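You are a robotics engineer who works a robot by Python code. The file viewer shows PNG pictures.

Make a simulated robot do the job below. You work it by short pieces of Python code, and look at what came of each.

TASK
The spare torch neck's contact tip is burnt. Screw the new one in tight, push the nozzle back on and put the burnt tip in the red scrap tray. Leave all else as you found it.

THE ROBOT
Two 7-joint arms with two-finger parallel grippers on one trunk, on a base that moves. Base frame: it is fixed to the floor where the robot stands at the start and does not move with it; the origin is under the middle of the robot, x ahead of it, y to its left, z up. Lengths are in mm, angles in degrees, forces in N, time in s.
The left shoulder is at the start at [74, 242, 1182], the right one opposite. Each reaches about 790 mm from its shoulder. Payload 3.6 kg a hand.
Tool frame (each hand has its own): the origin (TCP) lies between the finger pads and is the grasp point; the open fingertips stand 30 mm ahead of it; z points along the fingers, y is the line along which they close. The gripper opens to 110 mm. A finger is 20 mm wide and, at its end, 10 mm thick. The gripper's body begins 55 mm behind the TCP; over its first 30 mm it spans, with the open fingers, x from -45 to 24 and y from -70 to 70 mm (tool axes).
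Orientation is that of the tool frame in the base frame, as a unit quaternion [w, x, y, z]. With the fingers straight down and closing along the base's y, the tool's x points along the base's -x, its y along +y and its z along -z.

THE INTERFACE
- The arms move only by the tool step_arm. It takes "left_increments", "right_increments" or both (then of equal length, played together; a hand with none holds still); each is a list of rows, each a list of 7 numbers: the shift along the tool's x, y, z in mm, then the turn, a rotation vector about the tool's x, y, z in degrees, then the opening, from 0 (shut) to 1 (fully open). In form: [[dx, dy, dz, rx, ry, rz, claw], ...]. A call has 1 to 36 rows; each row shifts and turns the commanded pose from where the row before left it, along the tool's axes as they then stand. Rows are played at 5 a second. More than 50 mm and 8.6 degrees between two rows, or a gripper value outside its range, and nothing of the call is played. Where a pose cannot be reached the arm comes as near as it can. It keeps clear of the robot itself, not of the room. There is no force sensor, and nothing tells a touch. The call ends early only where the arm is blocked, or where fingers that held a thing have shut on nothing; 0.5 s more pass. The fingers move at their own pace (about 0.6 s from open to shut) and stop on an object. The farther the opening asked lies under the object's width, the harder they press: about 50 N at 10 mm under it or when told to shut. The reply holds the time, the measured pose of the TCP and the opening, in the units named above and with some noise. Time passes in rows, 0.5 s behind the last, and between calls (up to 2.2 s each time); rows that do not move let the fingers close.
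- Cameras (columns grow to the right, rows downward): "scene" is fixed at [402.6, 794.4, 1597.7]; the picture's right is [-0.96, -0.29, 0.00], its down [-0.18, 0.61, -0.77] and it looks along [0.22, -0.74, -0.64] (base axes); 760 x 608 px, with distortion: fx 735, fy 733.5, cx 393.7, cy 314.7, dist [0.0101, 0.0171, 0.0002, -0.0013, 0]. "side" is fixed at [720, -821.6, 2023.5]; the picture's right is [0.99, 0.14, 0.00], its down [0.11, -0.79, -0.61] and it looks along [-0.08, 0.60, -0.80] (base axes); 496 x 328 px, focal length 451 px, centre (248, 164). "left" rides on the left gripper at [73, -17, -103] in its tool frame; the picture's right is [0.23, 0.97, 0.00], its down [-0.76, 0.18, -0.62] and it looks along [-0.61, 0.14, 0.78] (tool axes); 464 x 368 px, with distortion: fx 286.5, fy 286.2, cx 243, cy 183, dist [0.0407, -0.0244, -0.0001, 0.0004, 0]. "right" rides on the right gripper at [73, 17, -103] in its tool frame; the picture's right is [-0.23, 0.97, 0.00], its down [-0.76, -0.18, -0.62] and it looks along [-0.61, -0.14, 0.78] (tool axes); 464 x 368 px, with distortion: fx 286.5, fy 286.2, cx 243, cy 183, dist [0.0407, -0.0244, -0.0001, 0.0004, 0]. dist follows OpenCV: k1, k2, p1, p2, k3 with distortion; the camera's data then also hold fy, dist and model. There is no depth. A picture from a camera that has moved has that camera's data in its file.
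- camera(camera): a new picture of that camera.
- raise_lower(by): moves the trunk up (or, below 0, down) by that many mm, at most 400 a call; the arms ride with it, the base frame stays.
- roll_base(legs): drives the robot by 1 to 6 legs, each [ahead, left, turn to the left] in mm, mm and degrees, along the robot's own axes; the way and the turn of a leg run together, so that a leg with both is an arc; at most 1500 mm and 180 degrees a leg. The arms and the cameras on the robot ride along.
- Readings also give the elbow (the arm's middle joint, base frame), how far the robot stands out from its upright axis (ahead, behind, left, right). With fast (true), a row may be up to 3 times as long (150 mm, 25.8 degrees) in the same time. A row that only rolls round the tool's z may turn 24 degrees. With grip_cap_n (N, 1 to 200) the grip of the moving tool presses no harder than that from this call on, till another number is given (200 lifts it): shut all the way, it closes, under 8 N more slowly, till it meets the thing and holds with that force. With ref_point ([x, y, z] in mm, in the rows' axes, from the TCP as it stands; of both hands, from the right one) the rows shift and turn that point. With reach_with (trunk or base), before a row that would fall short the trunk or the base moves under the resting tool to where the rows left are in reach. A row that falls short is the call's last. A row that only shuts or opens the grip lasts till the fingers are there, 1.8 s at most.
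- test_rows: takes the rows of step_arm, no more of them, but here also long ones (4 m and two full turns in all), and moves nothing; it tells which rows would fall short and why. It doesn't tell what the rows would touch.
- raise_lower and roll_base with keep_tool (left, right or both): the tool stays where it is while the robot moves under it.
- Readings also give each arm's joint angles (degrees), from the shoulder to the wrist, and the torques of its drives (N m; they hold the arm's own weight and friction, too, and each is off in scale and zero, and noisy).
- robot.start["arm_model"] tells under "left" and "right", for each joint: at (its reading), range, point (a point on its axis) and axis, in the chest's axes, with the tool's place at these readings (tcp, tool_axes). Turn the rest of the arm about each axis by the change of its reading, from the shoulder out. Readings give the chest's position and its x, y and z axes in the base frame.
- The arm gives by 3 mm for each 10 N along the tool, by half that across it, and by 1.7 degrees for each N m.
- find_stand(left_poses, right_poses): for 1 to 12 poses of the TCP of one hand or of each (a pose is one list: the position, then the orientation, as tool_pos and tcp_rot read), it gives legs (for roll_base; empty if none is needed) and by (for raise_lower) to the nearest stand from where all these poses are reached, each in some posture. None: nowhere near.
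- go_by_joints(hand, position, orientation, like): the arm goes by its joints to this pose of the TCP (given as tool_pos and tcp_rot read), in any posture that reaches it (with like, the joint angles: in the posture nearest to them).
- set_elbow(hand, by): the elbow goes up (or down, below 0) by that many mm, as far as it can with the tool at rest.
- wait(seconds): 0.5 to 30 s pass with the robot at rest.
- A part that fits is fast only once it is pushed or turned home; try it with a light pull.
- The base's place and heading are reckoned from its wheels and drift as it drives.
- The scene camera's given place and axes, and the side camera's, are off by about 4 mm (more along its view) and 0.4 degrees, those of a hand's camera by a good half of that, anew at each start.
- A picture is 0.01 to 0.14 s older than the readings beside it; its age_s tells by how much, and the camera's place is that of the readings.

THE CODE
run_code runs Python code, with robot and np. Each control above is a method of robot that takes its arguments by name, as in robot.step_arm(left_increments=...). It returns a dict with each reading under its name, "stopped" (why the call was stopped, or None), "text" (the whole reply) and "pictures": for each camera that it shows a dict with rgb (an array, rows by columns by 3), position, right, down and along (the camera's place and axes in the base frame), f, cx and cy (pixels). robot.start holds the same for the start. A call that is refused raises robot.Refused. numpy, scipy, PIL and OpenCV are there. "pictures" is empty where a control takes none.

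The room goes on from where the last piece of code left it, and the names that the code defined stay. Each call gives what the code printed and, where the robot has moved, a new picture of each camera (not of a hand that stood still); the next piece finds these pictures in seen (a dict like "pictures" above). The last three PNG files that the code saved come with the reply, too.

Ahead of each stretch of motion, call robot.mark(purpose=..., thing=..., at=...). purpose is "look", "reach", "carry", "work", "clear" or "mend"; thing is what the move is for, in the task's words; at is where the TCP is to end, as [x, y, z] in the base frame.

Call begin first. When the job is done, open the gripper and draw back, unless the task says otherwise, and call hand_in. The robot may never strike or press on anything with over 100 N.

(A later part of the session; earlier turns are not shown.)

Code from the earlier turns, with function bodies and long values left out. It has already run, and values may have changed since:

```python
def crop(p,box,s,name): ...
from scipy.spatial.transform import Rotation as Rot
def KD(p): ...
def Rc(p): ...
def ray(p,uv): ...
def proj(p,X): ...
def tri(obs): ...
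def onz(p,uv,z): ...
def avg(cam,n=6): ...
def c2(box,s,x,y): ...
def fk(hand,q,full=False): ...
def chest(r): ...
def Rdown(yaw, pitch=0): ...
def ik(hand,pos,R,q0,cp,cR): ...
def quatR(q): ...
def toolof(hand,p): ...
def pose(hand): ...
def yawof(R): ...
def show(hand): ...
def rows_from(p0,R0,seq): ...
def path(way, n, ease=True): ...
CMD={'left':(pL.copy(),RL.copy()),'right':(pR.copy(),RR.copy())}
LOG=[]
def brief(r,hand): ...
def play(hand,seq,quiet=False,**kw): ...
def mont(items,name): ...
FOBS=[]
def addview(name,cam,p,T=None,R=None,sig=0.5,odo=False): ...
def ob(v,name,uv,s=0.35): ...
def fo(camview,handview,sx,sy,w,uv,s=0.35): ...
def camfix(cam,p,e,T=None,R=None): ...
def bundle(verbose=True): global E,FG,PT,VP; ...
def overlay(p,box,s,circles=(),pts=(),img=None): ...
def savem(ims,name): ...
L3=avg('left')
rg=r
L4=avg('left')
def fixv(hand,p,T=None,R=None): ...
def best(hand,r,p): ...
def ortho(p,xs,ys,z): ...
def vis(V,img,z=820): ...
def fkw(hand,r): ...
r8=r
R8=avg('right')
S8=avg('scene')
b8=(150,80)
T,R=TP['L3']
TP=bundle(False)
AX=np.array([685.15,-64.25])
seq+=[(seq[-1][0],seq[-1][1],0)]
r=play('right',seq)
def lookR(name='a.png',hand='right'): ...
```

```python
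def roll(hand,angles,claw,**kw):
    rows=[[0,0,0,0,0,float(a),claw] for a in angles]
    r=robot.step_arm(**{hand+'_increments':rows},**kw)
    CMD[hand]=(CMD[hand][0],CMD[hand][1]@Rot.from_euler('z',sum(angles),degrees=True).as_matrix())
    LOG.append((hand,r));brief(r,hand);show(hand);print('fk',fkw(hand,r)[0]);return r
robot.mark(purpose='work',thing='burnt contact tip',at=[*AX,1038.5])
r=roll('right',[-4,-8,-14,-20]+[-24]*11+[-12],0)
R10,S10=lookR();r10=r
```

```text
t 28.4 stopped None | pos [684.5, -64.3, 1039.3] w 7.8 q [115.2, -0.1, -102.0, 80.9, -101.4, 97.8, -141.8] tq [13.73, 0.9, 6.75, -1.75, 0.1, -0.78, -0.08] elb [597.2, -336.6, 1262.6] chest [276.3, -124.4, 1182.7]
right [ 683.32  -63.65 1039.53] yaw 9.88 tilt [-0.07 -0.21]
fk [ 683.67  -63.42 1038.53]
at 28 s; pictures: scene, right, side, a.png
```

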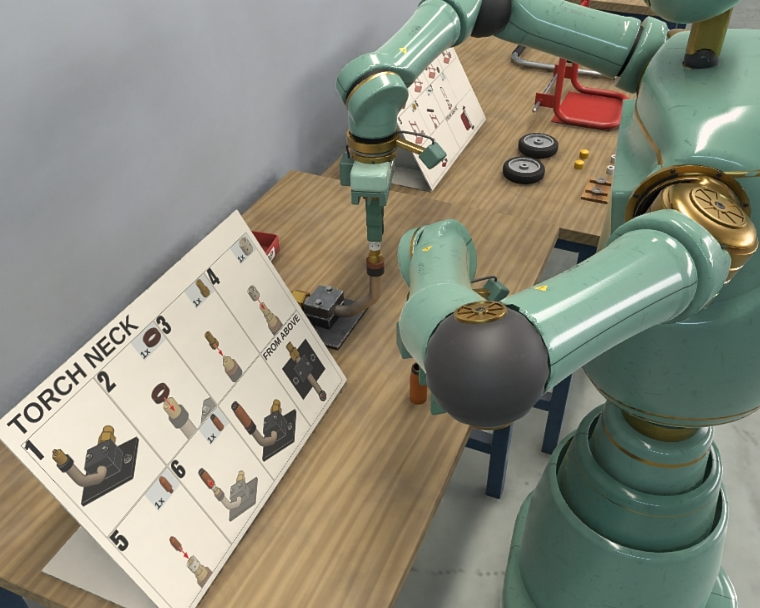

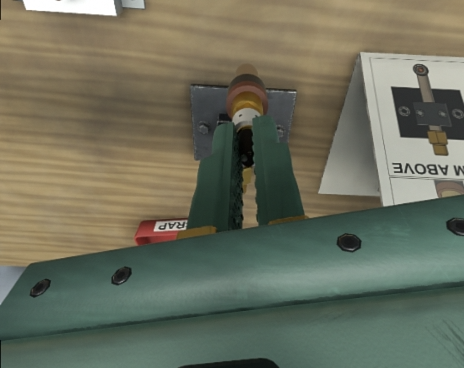

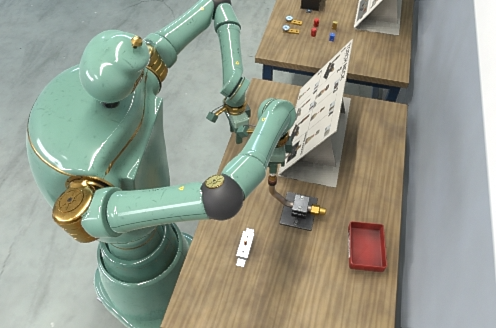

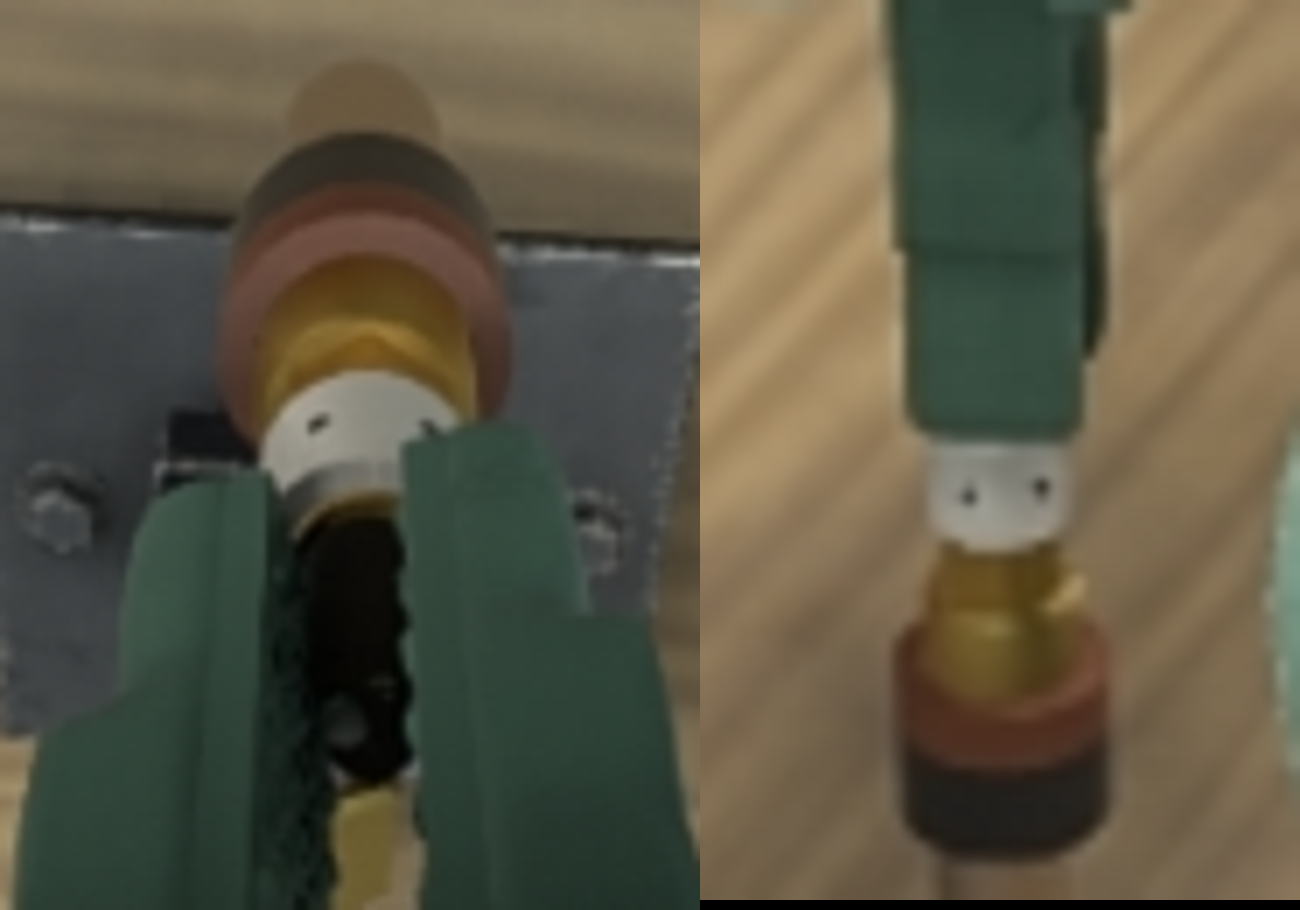

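```python
def toolcam(hand,p): return camfix(hand,p,E[hand],np.zeros(3),Rdown(0))
# ring top (z 967.5) and black collar in tool frame
Vt=toolcam('right',R10)
savem([overlay(Vt,(195,55,295,185),7,[([0,0,967.5-1038.8],13.2),([0,0,945-1038.8],13.5),([0,0,1004.5-1038.8],8.5)])],'b.png')
print(r['text'])
robot.mark(purpose='work',thing='burnt contact tip',at=[*AX,1039.5])
o=22/110
rows=[[0,0,0,0,0,0,o]]+[[0,0,0,0,0,a,o] for a in [14]+[24]*12+[20]]+[[0,0,0,0,0,0,0]]
r=robot.step_arm(right_increments=rows);brief(r,'right');show('right')
R11,S11=lookR('c.png')
r=roll('right',[-12]+[-24]*13+[-12],0)
R12,S12=lookR()
```

```text
time_s: 28.4
left_tool_pos: [547.1, 129.3, 936.7]
left_tcp_rot: [-0.003, -0.26, 0.966, 0.002]
left_width: 44.6
left_joint angles: [118.0, 63.5, -125.2, 140.5, 106.9, -85.9, 130.6]
left_joint torques: [8.8, -2.77, 5.96, 1.56, -0.16, 0.24, 0.11]
left_elbow: [450.5, 386.8, 1217.8]
right_tool_pos: [684.5, -64.3, 1039.3]
right_tcp_rot: [-0.001, -0.087, 0.996, -0.002]
right_width: 7.8
right_joint angles: [115.2, -0.1, -102.0, 80.9, -101.4, 97.8, -141.8]
right_joint torques: [13.73, 0.9, 6.75, -1.75, 0.1, -0.78, -0.08]
right_elbow: [597.2, -336.6, 1262.6]
right joints allow a turn about the tool's z of: [340.0, -30.0]
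trunk travel left (down, up): [-298.0, 465.0]
robot x, y, heading: [220.1, -123.2, -0.1]
stands out: [521.0, 302.0, 579.0, 299.0]
chest position: [276.3, -124.4, 1182.7]
chest axes: [[0.9886, 0.0014, -0.1504], [-0.0013, 1.0, 0.0006], [0.1504, -0.0004, 0.9886]]
t 32.5 stopped None | pos [685.2, -64.2, 1037.7] w 8.2 q [92.7, -0.6, -73.8, 81.2, -147.6, 132.7, 163.3] tq [15.27, -1.91, 6.6, 1.49, 0.67, 0.36, -0.12] elb [605.0, -333.1, 1159.5] chest [276.8, -124.7, 1184.3]
right [ 685.16  -65.02 1036.5 ] yaw 47.82 tilt [0.14 0.07]
t 35.9 stopped None | pos [685.2, -64.3, 1038.2] w 7.9 q [115.6, 0.1, -102.5, 81.3, -100.8, 96.7, -155.7] tq [13.29, 0.08, 5.77, -0.8, 0.94, 0.49, -0.12] elb [596.9, -336.6, 1265.3] chest [276.4, -125.5, 1182.6]
right [ 685.09  -64.63 1039.18] yaw 24.31 tilt [0.36 0.07]
fk [ 684.5   -64.88 1037.97]
at 36 s; pictures: scene, right, side, b.png, c.png, a.png
```

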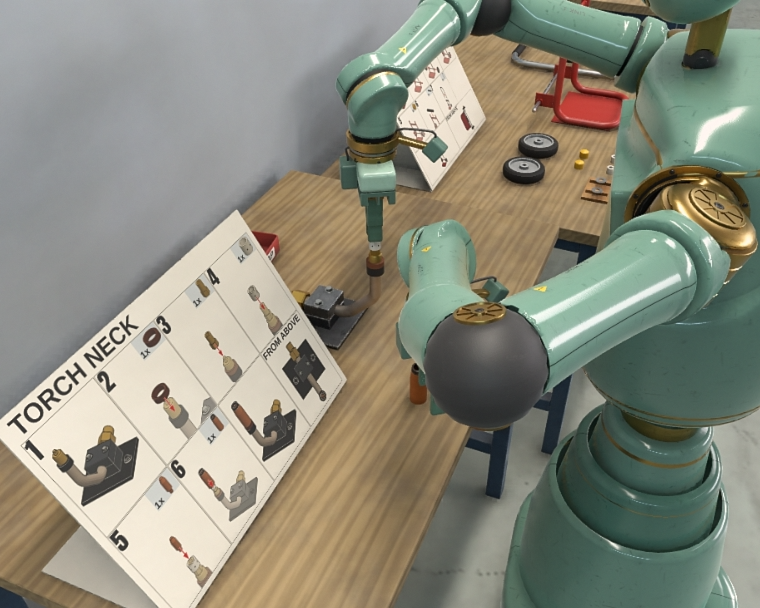

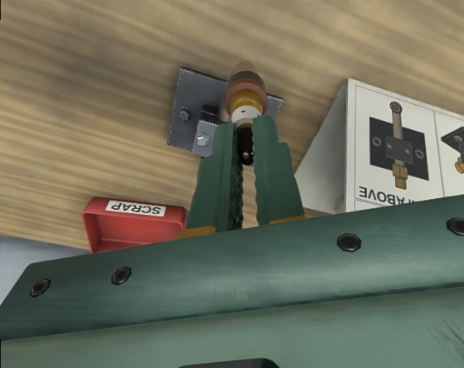

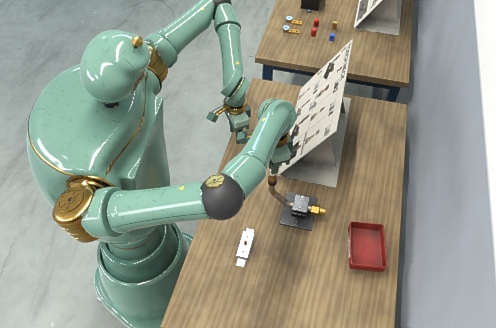

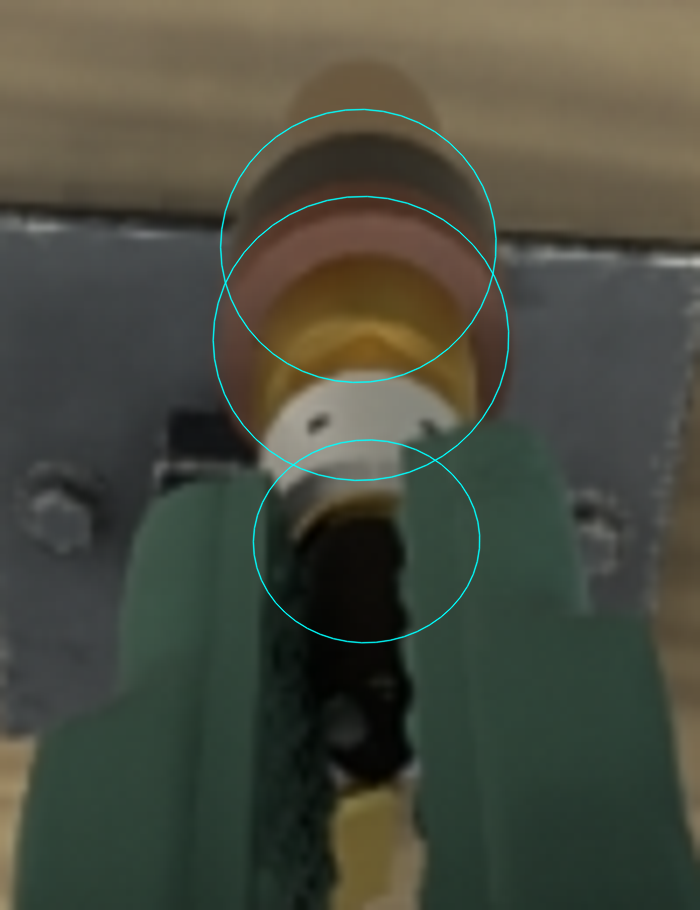

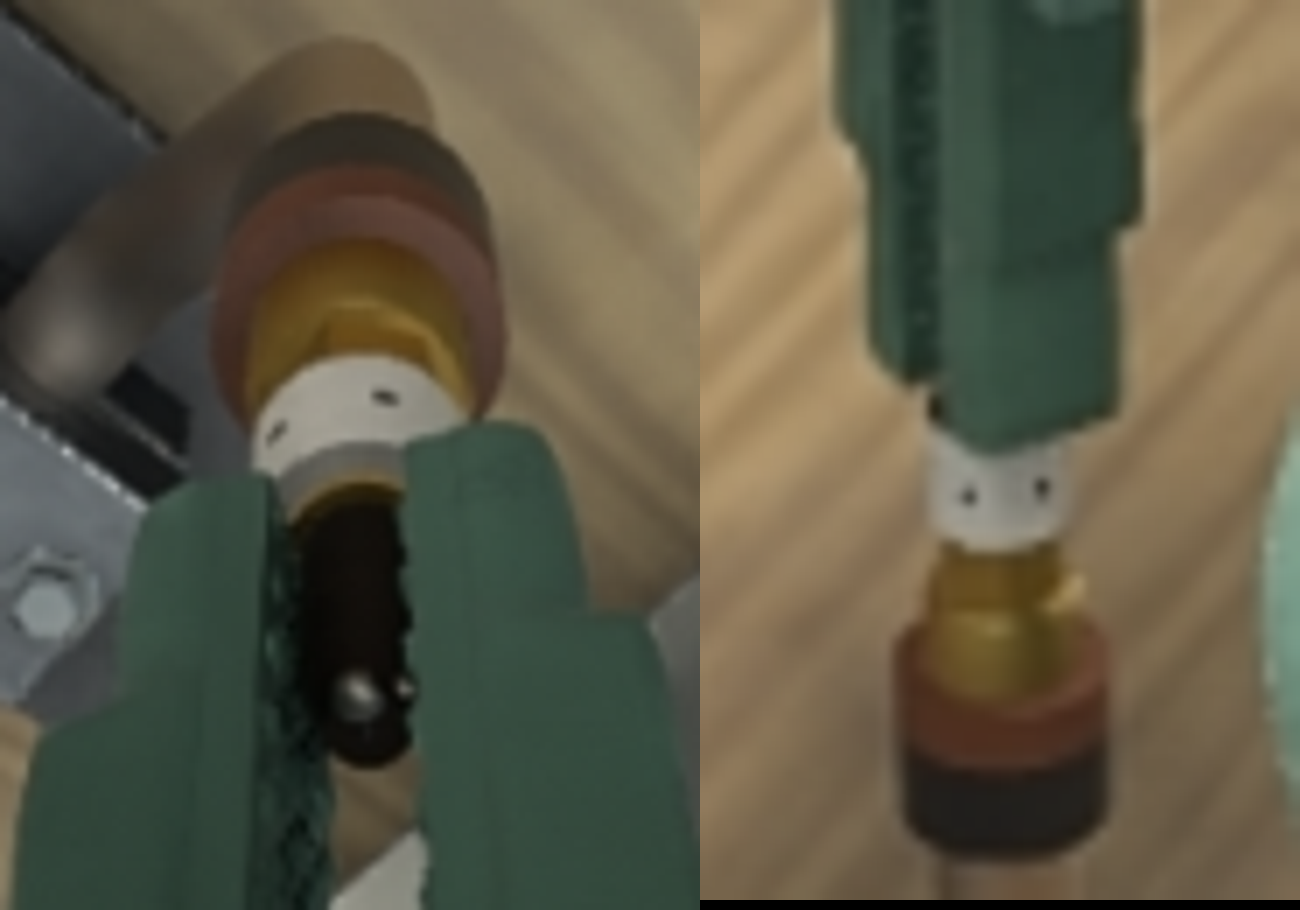

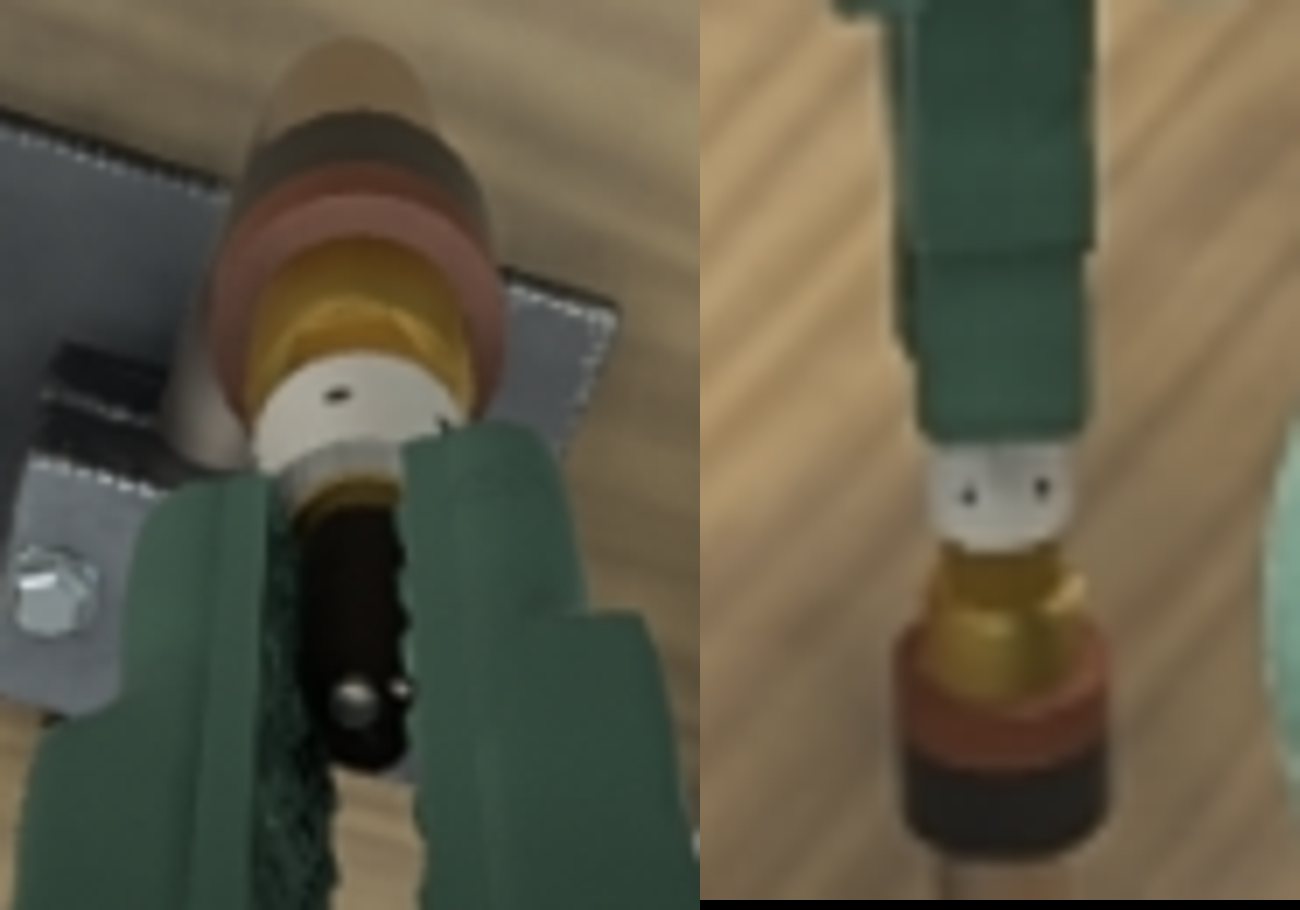

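```python
robot.mark(purpose='work',thing='burnt contact tip',at=[*AX,1041])
r=robot.step_arm(right_increments=[[0,0,-1.5,0,0,0,0]]*2);brief(r,'right');show('right');print(fkw('right',r)[0])
R13,S13=lookR()
```

```text
t 36.4 stopped None | pos [685.3, -62.5, 1038.7] w 7.9 q [115.7, 0.0, -102.6, 81.3, -100.7, 96.9, -155.8] tq [16.83, 0.45, 8.62, -1.67, 1.09, 0.2, -0.14] elb [596.9, -336.6, 1265.3] chest [277.7, -124.4, 1183.4]
right [ 686.13  -63.61 1039.02] yaw 24.34 tilt [ 0.27 -0.11]
[ 684.91  -64.06 1038.49]
at 36 s; pictures: scene, side, a.png
```

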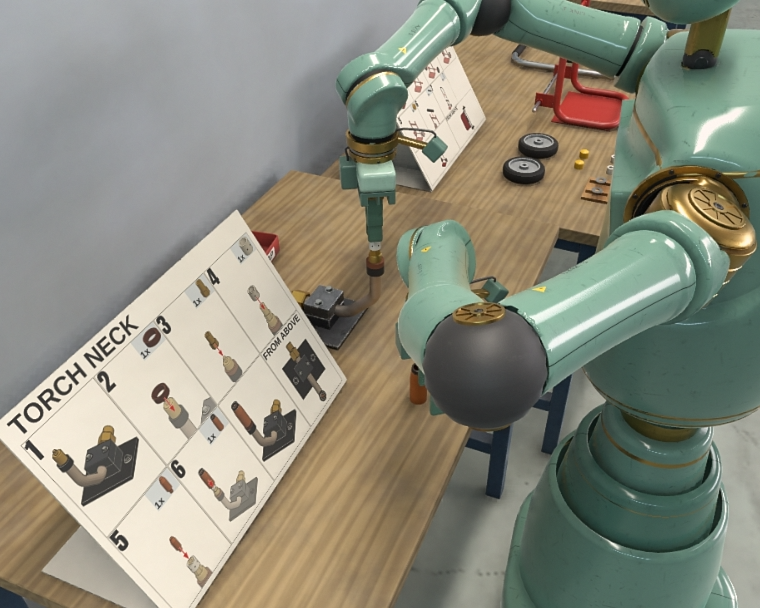

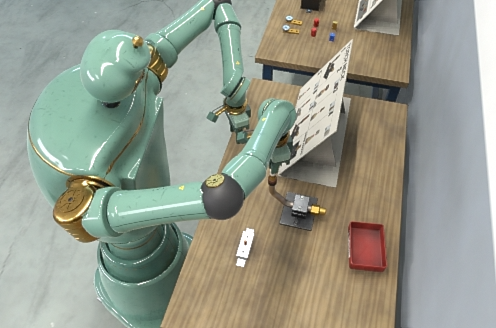

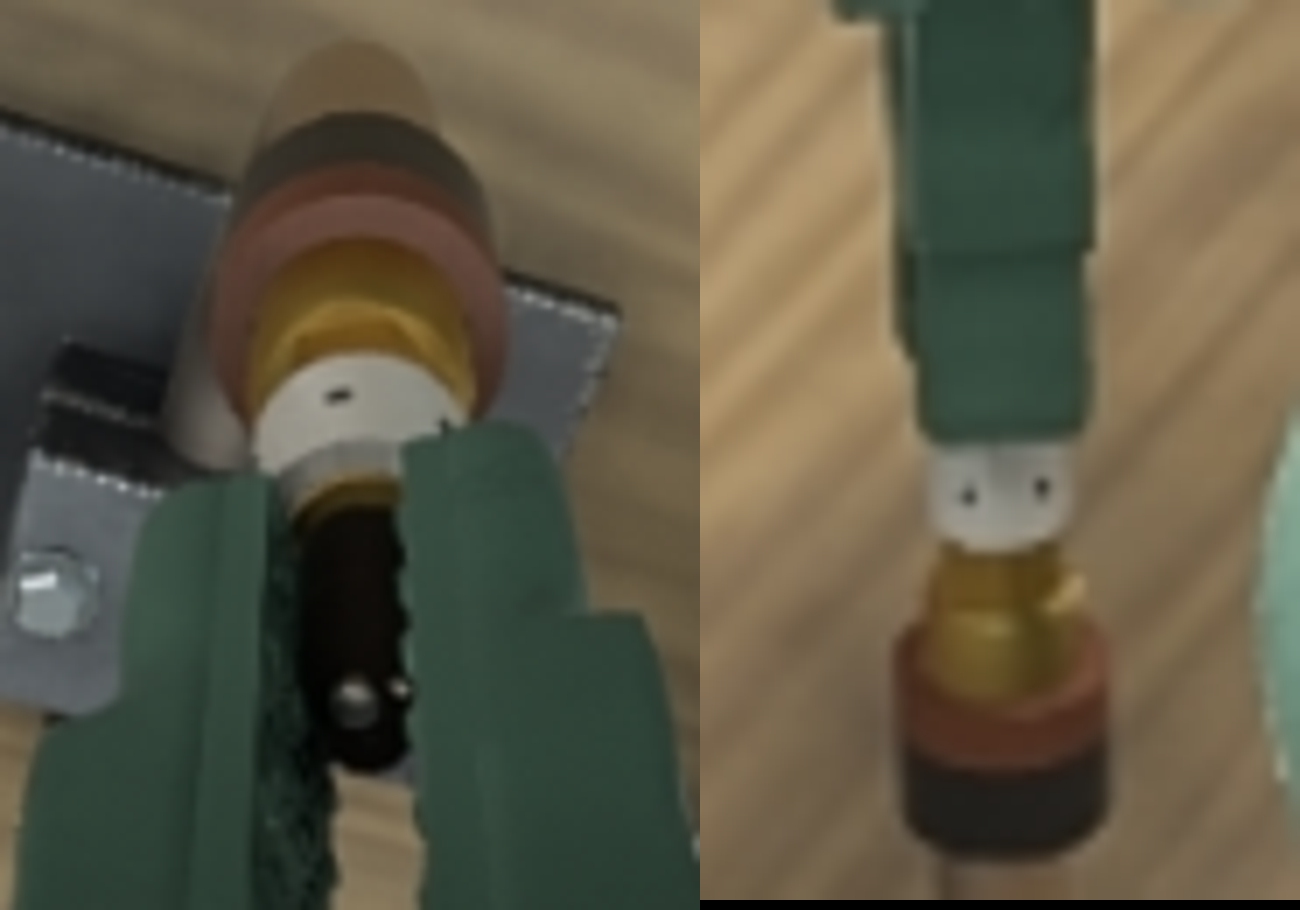

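```python
robot.mark(purpose='work',thing='burnt contact tip',at=[*AX,1044])
rows=[[0,0,0,0,0,0,o]]+[[0,0,0,0,0,a,o] for a in [24]*14]+[[0,0,0,0,0,0,0]]
r=robot.step_arm(right_increments=rows);brief(r,'right');show('right');print(fkw('right',r)[0])
R14,S14=lookR('c.png')
rows=[[0,0,0,0,0,a,0] for a in [-12]+[-24]*13+[-12]]+[[0,0,-1.75,0,0,0,0]]*2
r=robot.step_arm(right_increments=rows);brief(r,'right');show('right');print(fkw('right',r)[0])
R15,S15=lookR()
```

```text
t 40.6 stopped None | pos [685.0, -64.3, 1039.6] w 8.5 q [93.9, -0.3, -74.7, 81.4, -145.1, 131.4, 164.4] tq [15.0, -2.12, 6.51, 1.61, 0.7, 0.23, -0.14] elb [608.2, -337.7, 1162.8] chest [277.1, -124.5, 1183.3]
right [ 684.47  -64.93 1040.52] yaw 47.86 tilt [0.1  0.15]
[ 684.17  -64.61 1040.3 ]
t 44.1 stopped None | pos [685.5, -62.9, 1041.0] w 8.5 q [116.2, -0.1, -102.7, 81.1, -100.0, 97.0, -156.0] tq [17.46, 1.27, 9.11, -2.26, 0.66, -0.22, -0.12] elb [596.1, -335.3, 1265.7] chest [277.5, -124.7, 1182.9]
right [ 685.33  -64.82 1041.13] yaw 24.18 tilt [-0.03 -0.11]
[ 684.28  -64.01 1041.16]
at 44 s; pictures: scene, side, c.png, a.png
```

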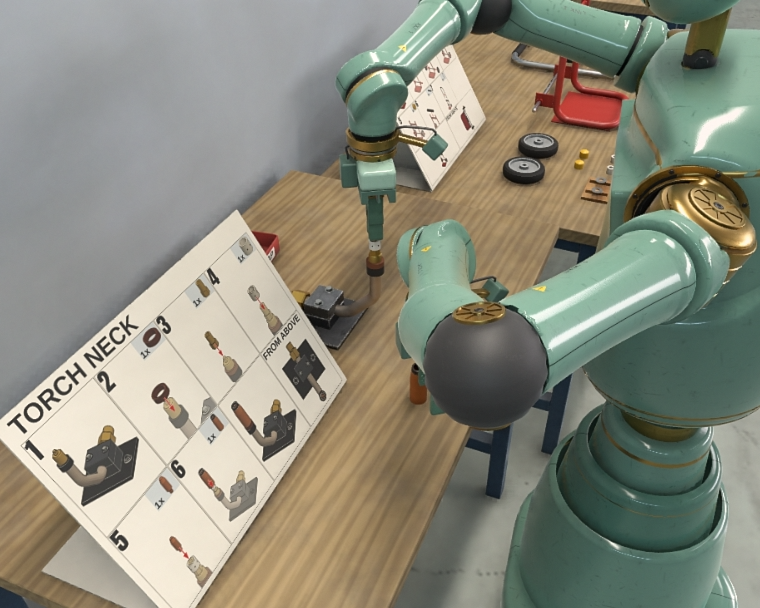

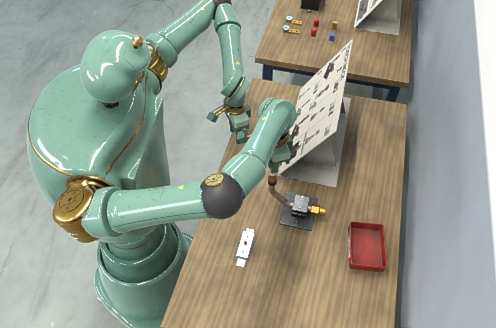

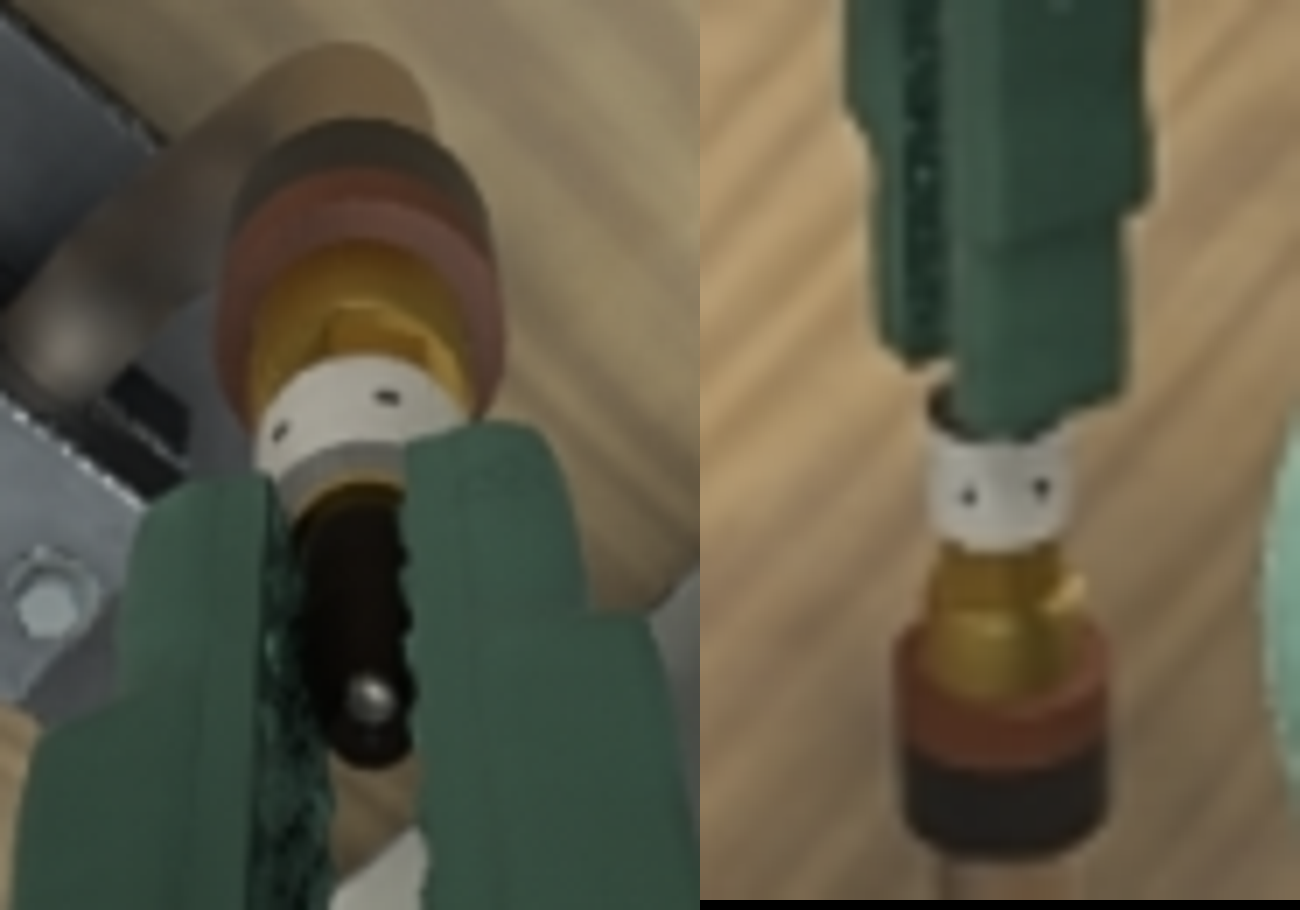

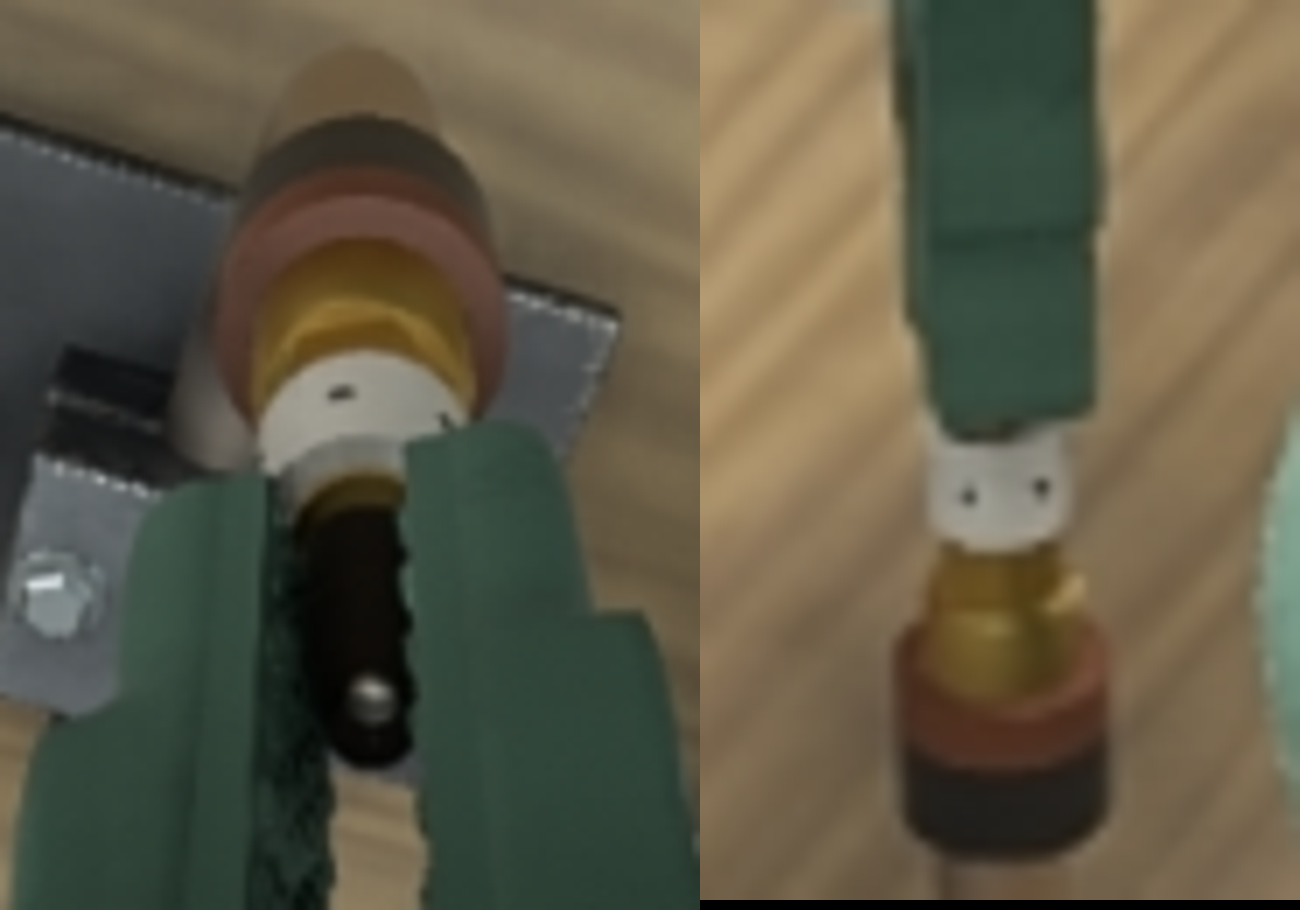

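```python
def unscrew(dn=2.8):
    rows=[[0,0,dn,0,0,0,0],[0,0,0,0,0,0,o]]+[[0,0,0,0,0,a,o] for a in [24]*14]+[[0,0,0,0,0,0,0]]
    rows+=[[0,0,0,0,0,a,0] for a in [-12]+[-24]*13+[-12]]+[[0,0,-1.75,0,0,0,0]]*2
    r=robot.step_arm(right_increments=rows);brief(r,'right');show('right');print(fkw('right',r)[0]);return r
robot.mark(purpose='work',thing='burnt contact tip',at=[*AX,1044.7])
r=unscrew()
R16,S16=lookR()
```

```text
t 51.9 stopped None | pos [684.8, -63.7, 1043.5] w 8.5 q [116.7, -0.1, -103.0, 81.2, -99.6, 96.6, -155.4] tq [17.33, 0.89, 9.09, -1.54, 0.94, 0.1, -0.1] elb [596.5, -339.2, 1272.2] chest [277.6, -124.5, 1183.3]
right [ 685.49  -65.86 1042.91] yaw 23.74 tilt [ 0.34 -0.09]
[ 685.03  -63.93 1043.29]
at 52 s; pictures: scene, side, a.png
```

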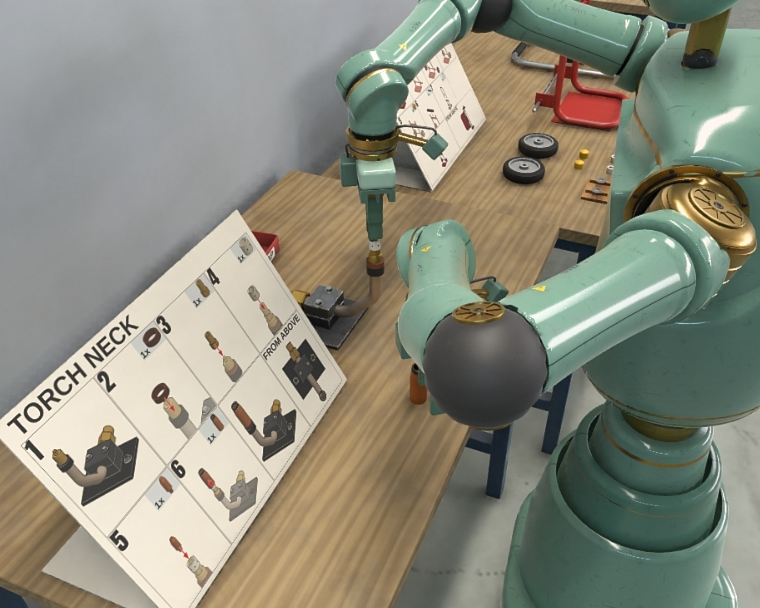

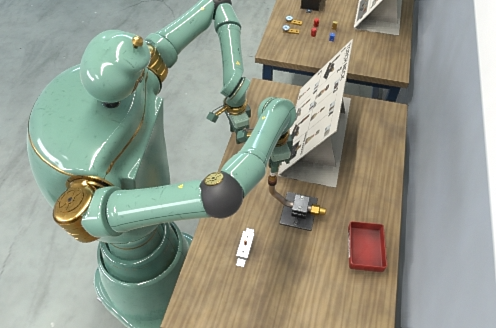

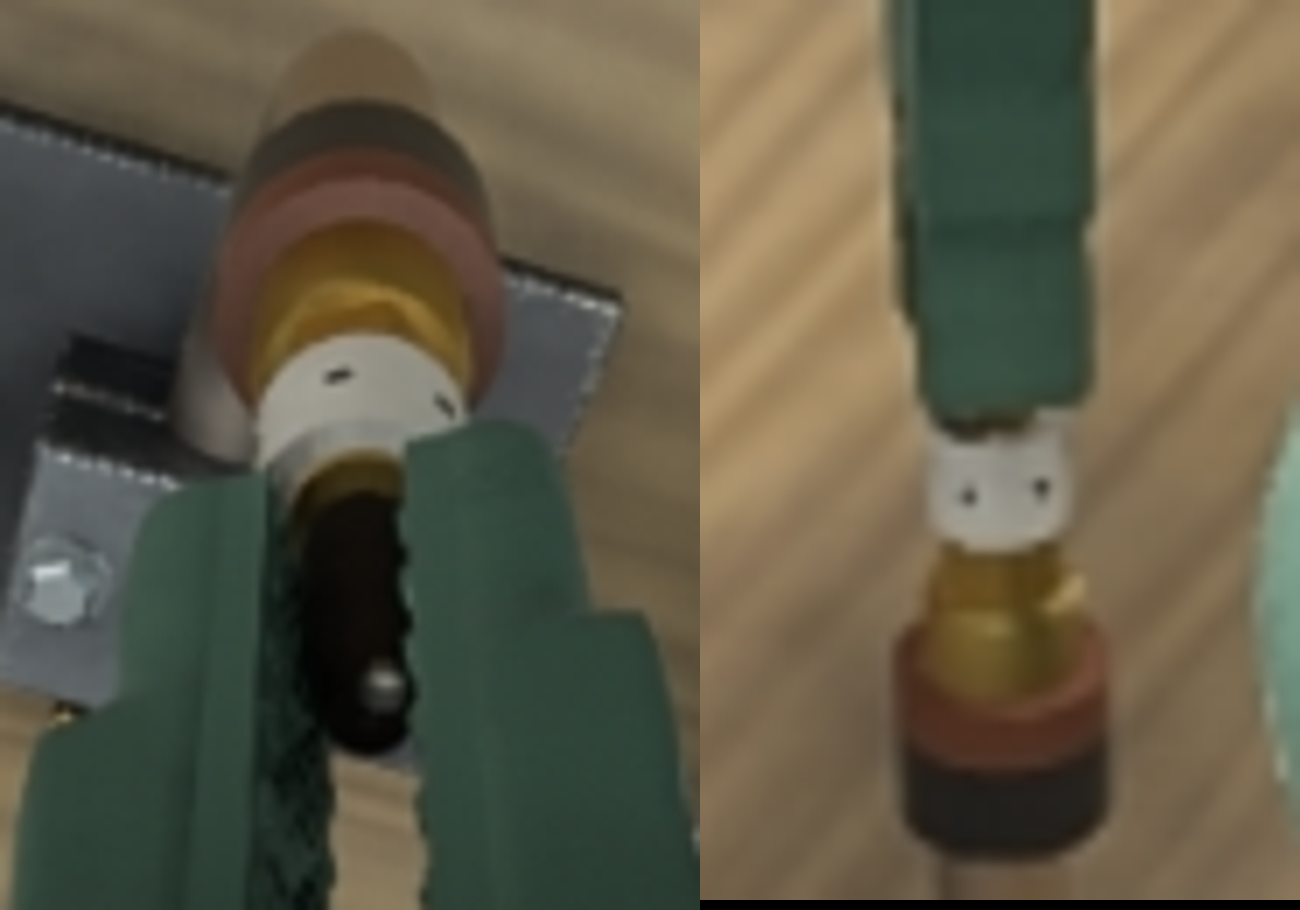

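```python
robot.mark(purpose='work',thing='burnt contact tip',at=[*AX,1046])
rows=[[0,0,3,0,0,0,0],[0,0,0,0,0,0,o]]+[[0,0,0,0,0,a,o] for a in [24]*14]+[[0,0,0,0,0,0,0]]
r=robot.step_arm(right_increments=rows);brief(r,'right');show('right');print(fkw('right',r)[0])
R17,S17=lookR('c.png')
if r['right_width']>6:
    rows=[[0,0,0,0,0,a,0] for a in [-12]+[-24]*13+[-12]]+[[0,0,-2,0,0,0,0]]*2
    r=robot.step_arm(right_increments=rows);brief(r,'right');show('right');print(fkw('right',r)[0])
    R18,S18=lookR()
```

```text
t 56.5 stopped None | pos [685.8, -64.5, 1042.1] w 8.1 q [95.5, -0.1, -76.4, 81.1, -141.8, 129.1, 165.7] tq [15.88, -2.01, 7.06, 0.66, 0.34, 0.16, -0.05] elb [610.6, -335.9, 1171.2] chest [277.1, -124.4, 1183.3]
right [ 684.54  -65.28 1042.35] yaw 48.12 tilt [0.08 0.08]
[ 684.77  -64.22 1042.  ]
t 60.4 stopped None | pos [683.8, -62.0, 1045.4] w 8.1 q [117.2, -0.1, -103.1, 81.2, -98.6, 96.4, -156.0] tq [15.09, 2.18, 6.46, -2.6, -0.04, 0.08, -0.09] elb [593.1, -335.5, 1272.9] chest [276.8, -124.0, 1183.6]
right [ 683.    -63.43 1046.58] yaw 24.18 tilt [0.12 0.11]
[ 682.86  -62.72 1046.77]
at 60 s; pictures: scene, right, side, c.png, a.png
```

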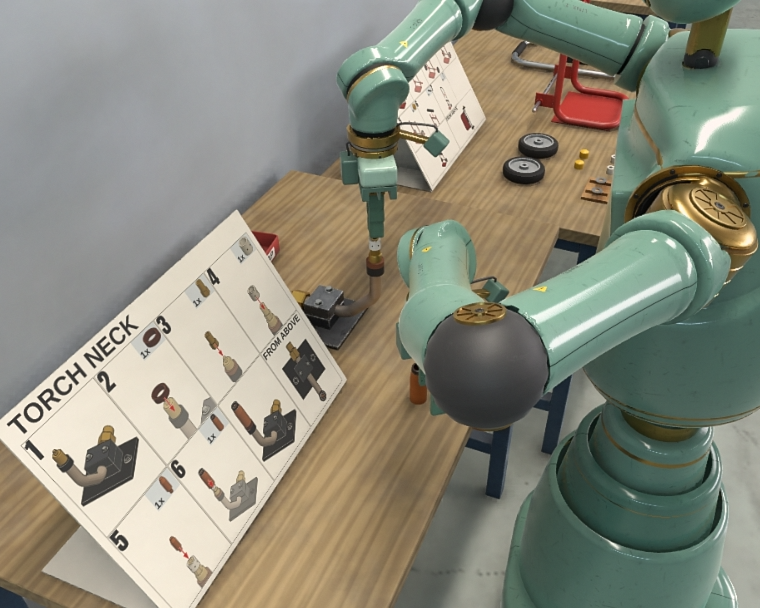

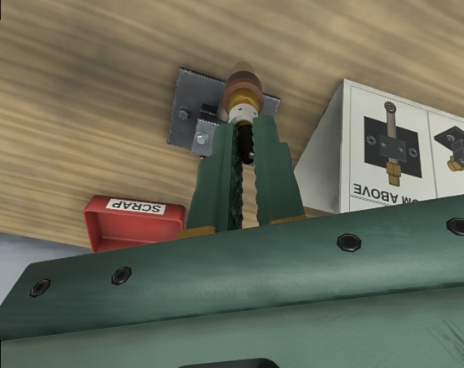

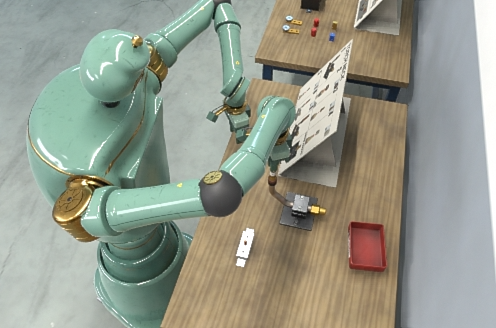

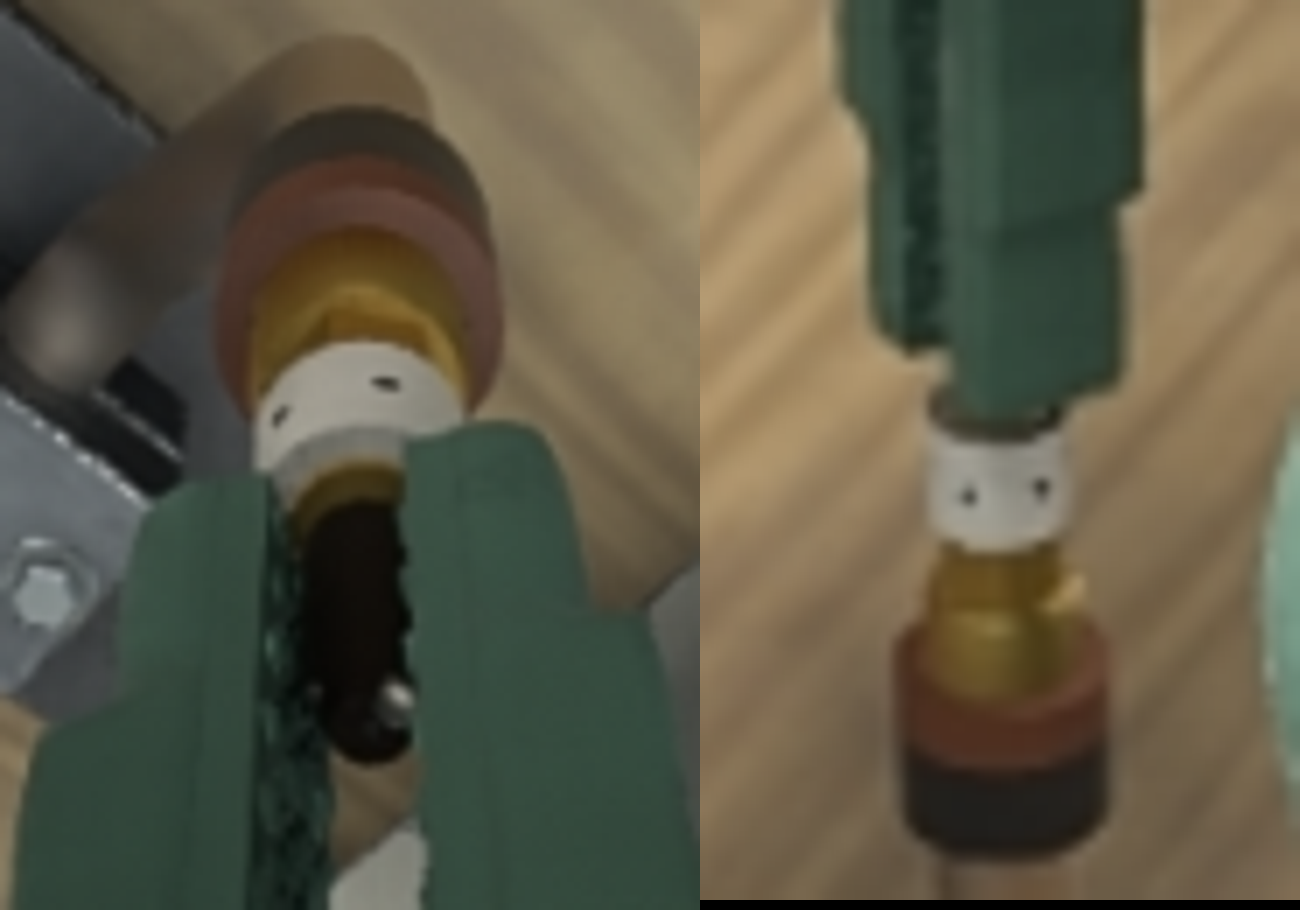

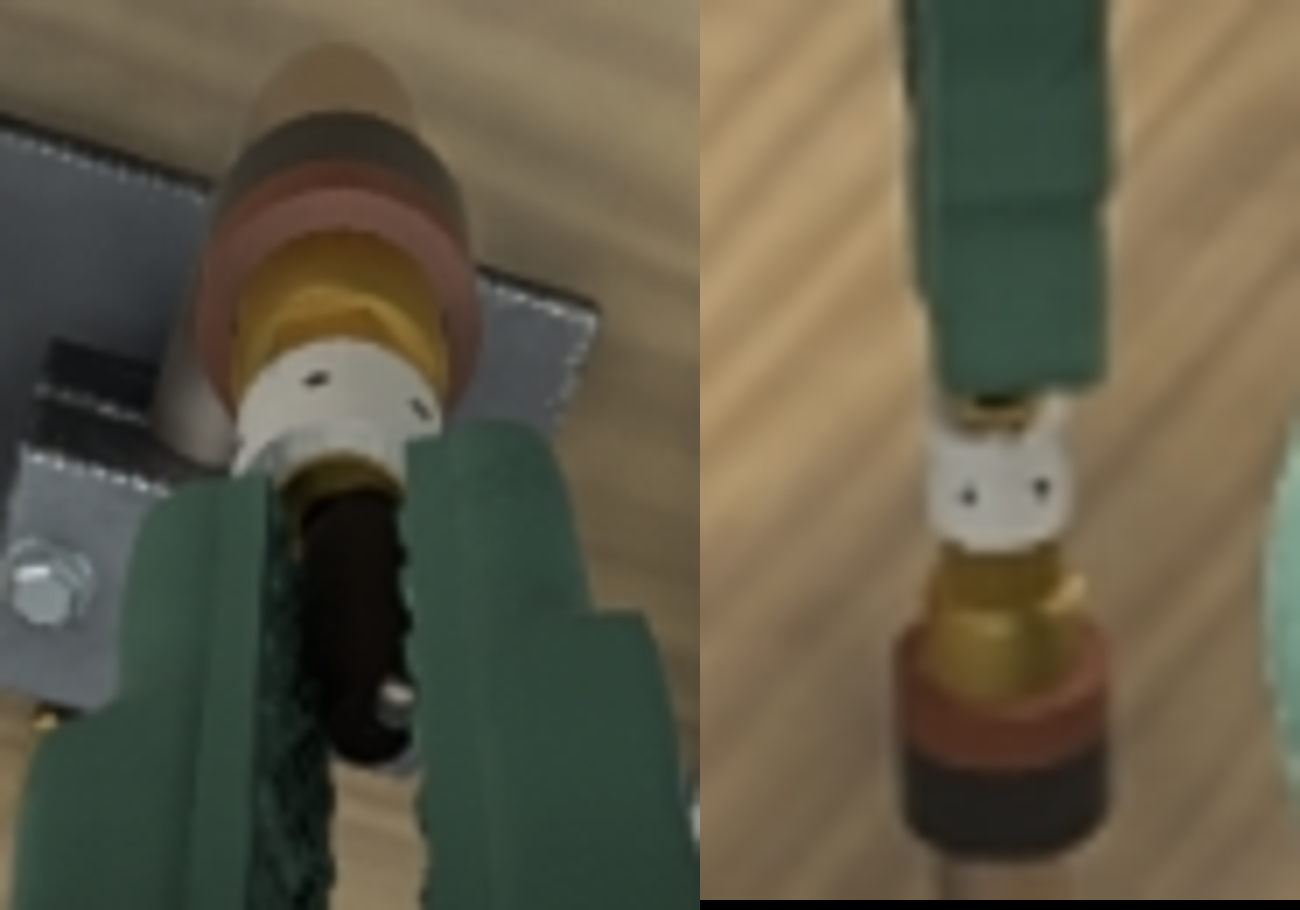

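```python
CMD['right']=(np.array([683.3,-62.7,1046.1]),Rdown(24))
robot.mark(purpose='carry',thing='burnt contact tip',at=[840,-360,1005])
seq=path([[683.3,-62.7,1046.1,24,0,0],[684,-64,1066,24,0,0],[715,-130,1070,24,5,0],[840,-360,1005,24,25,0]],14)
print(robot.test_rows(right_increments=rows_from(*CMD['right'],seq))['text'])
r=play('right',seq);r19=r
print(r['text'])
R19=avg('right');S19=avg('scene')
u=proj(VP['sc'],CMD['right'][0]).astype(int)
mont([(R19,(205,95,285,185),6),(S19,(355,225,395,285),12),(S19,(u[0]-35,u[1]-15,u[0]+15,u[1]+45),10)],'a.png')
```

```text
right hand would fall short: row 13, 14 (row 13: joint 7 at its end (1 is at the shoulder); short by 4.0 mm and 0.0 degrees; another posture of the arm reaches the last pose; with reach_with the robot looks for a place from which the rows are in reach)
t 63.6 stopped None | pos [836.7, -354.1, 1006.4] w 8.3 q [126.0, 36.8, -132.8, 89.1, -88.3, 50.5, -172.6] tq [15.36, -1.35, 6.58, -3.19, -0.18, -0.21, -0.13] elb [539.0, -536.1, 1284.4] chest [276.7, -124.4, 1183.5]
right [ 837.27 -355.42 1007.38] yaw 23.72 tilt [21.72  9.61]
time_s: 63.6
left_tool_pos: [547.7, 128.6, 935.3]
left_tcp_rot: [-0.003, -0.26, 0.966, 0.002]
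left_width: 44.6
left_joint angles: [117.8, 63.6, -125.0, 140.5, 106.9, -86.0, 130.6]
left_joint torques: [8.77, -3.29, 5.48, 0.67, -0.15, 0.23, 0.07]
left_elbow: [451.5, 386.6, 1217.9]
right_tool_pos: [836.7, -354.1, 1006.4]
right_tcp_rot: [0.207, -0.2, 0.957, 0.043]
right_width: 8.3
right_joint angles: [126.0, 36.8, -132.8, 89.1, -88.3, 50.5, -172.6]
right_joint torques: [15.36, -1.35, 6.58, -3.19, -0.18, -0.21, -0.13]
right_elbow: [539.0, -536.1, 1284.4]
right hand out of reach, approached as far as the arm can: row 14 (row 14: joint 7 at its end (1 is at the shoulder); short by 7.0 mm and 0.0 degrees)
right joints allow a turn about the tool's z of: [340.0, 0.0]
trunk travel left (down, up): [-298.0, 465.0]
robot x, y, heading: [220.2, -123.2, -0.1]
stands out: [639.0, 302.0, 579.0, 491.0]
chest position: [276.7, -124.4, 1183.5]
chest axes: [[0.9886, 0.0014, -0.1504], [-0.0014, 1.0, 0.0001], [0.1504, 0.0001, 0.9886]]
at 64 s; pictures: scene, right, side, a.png
```

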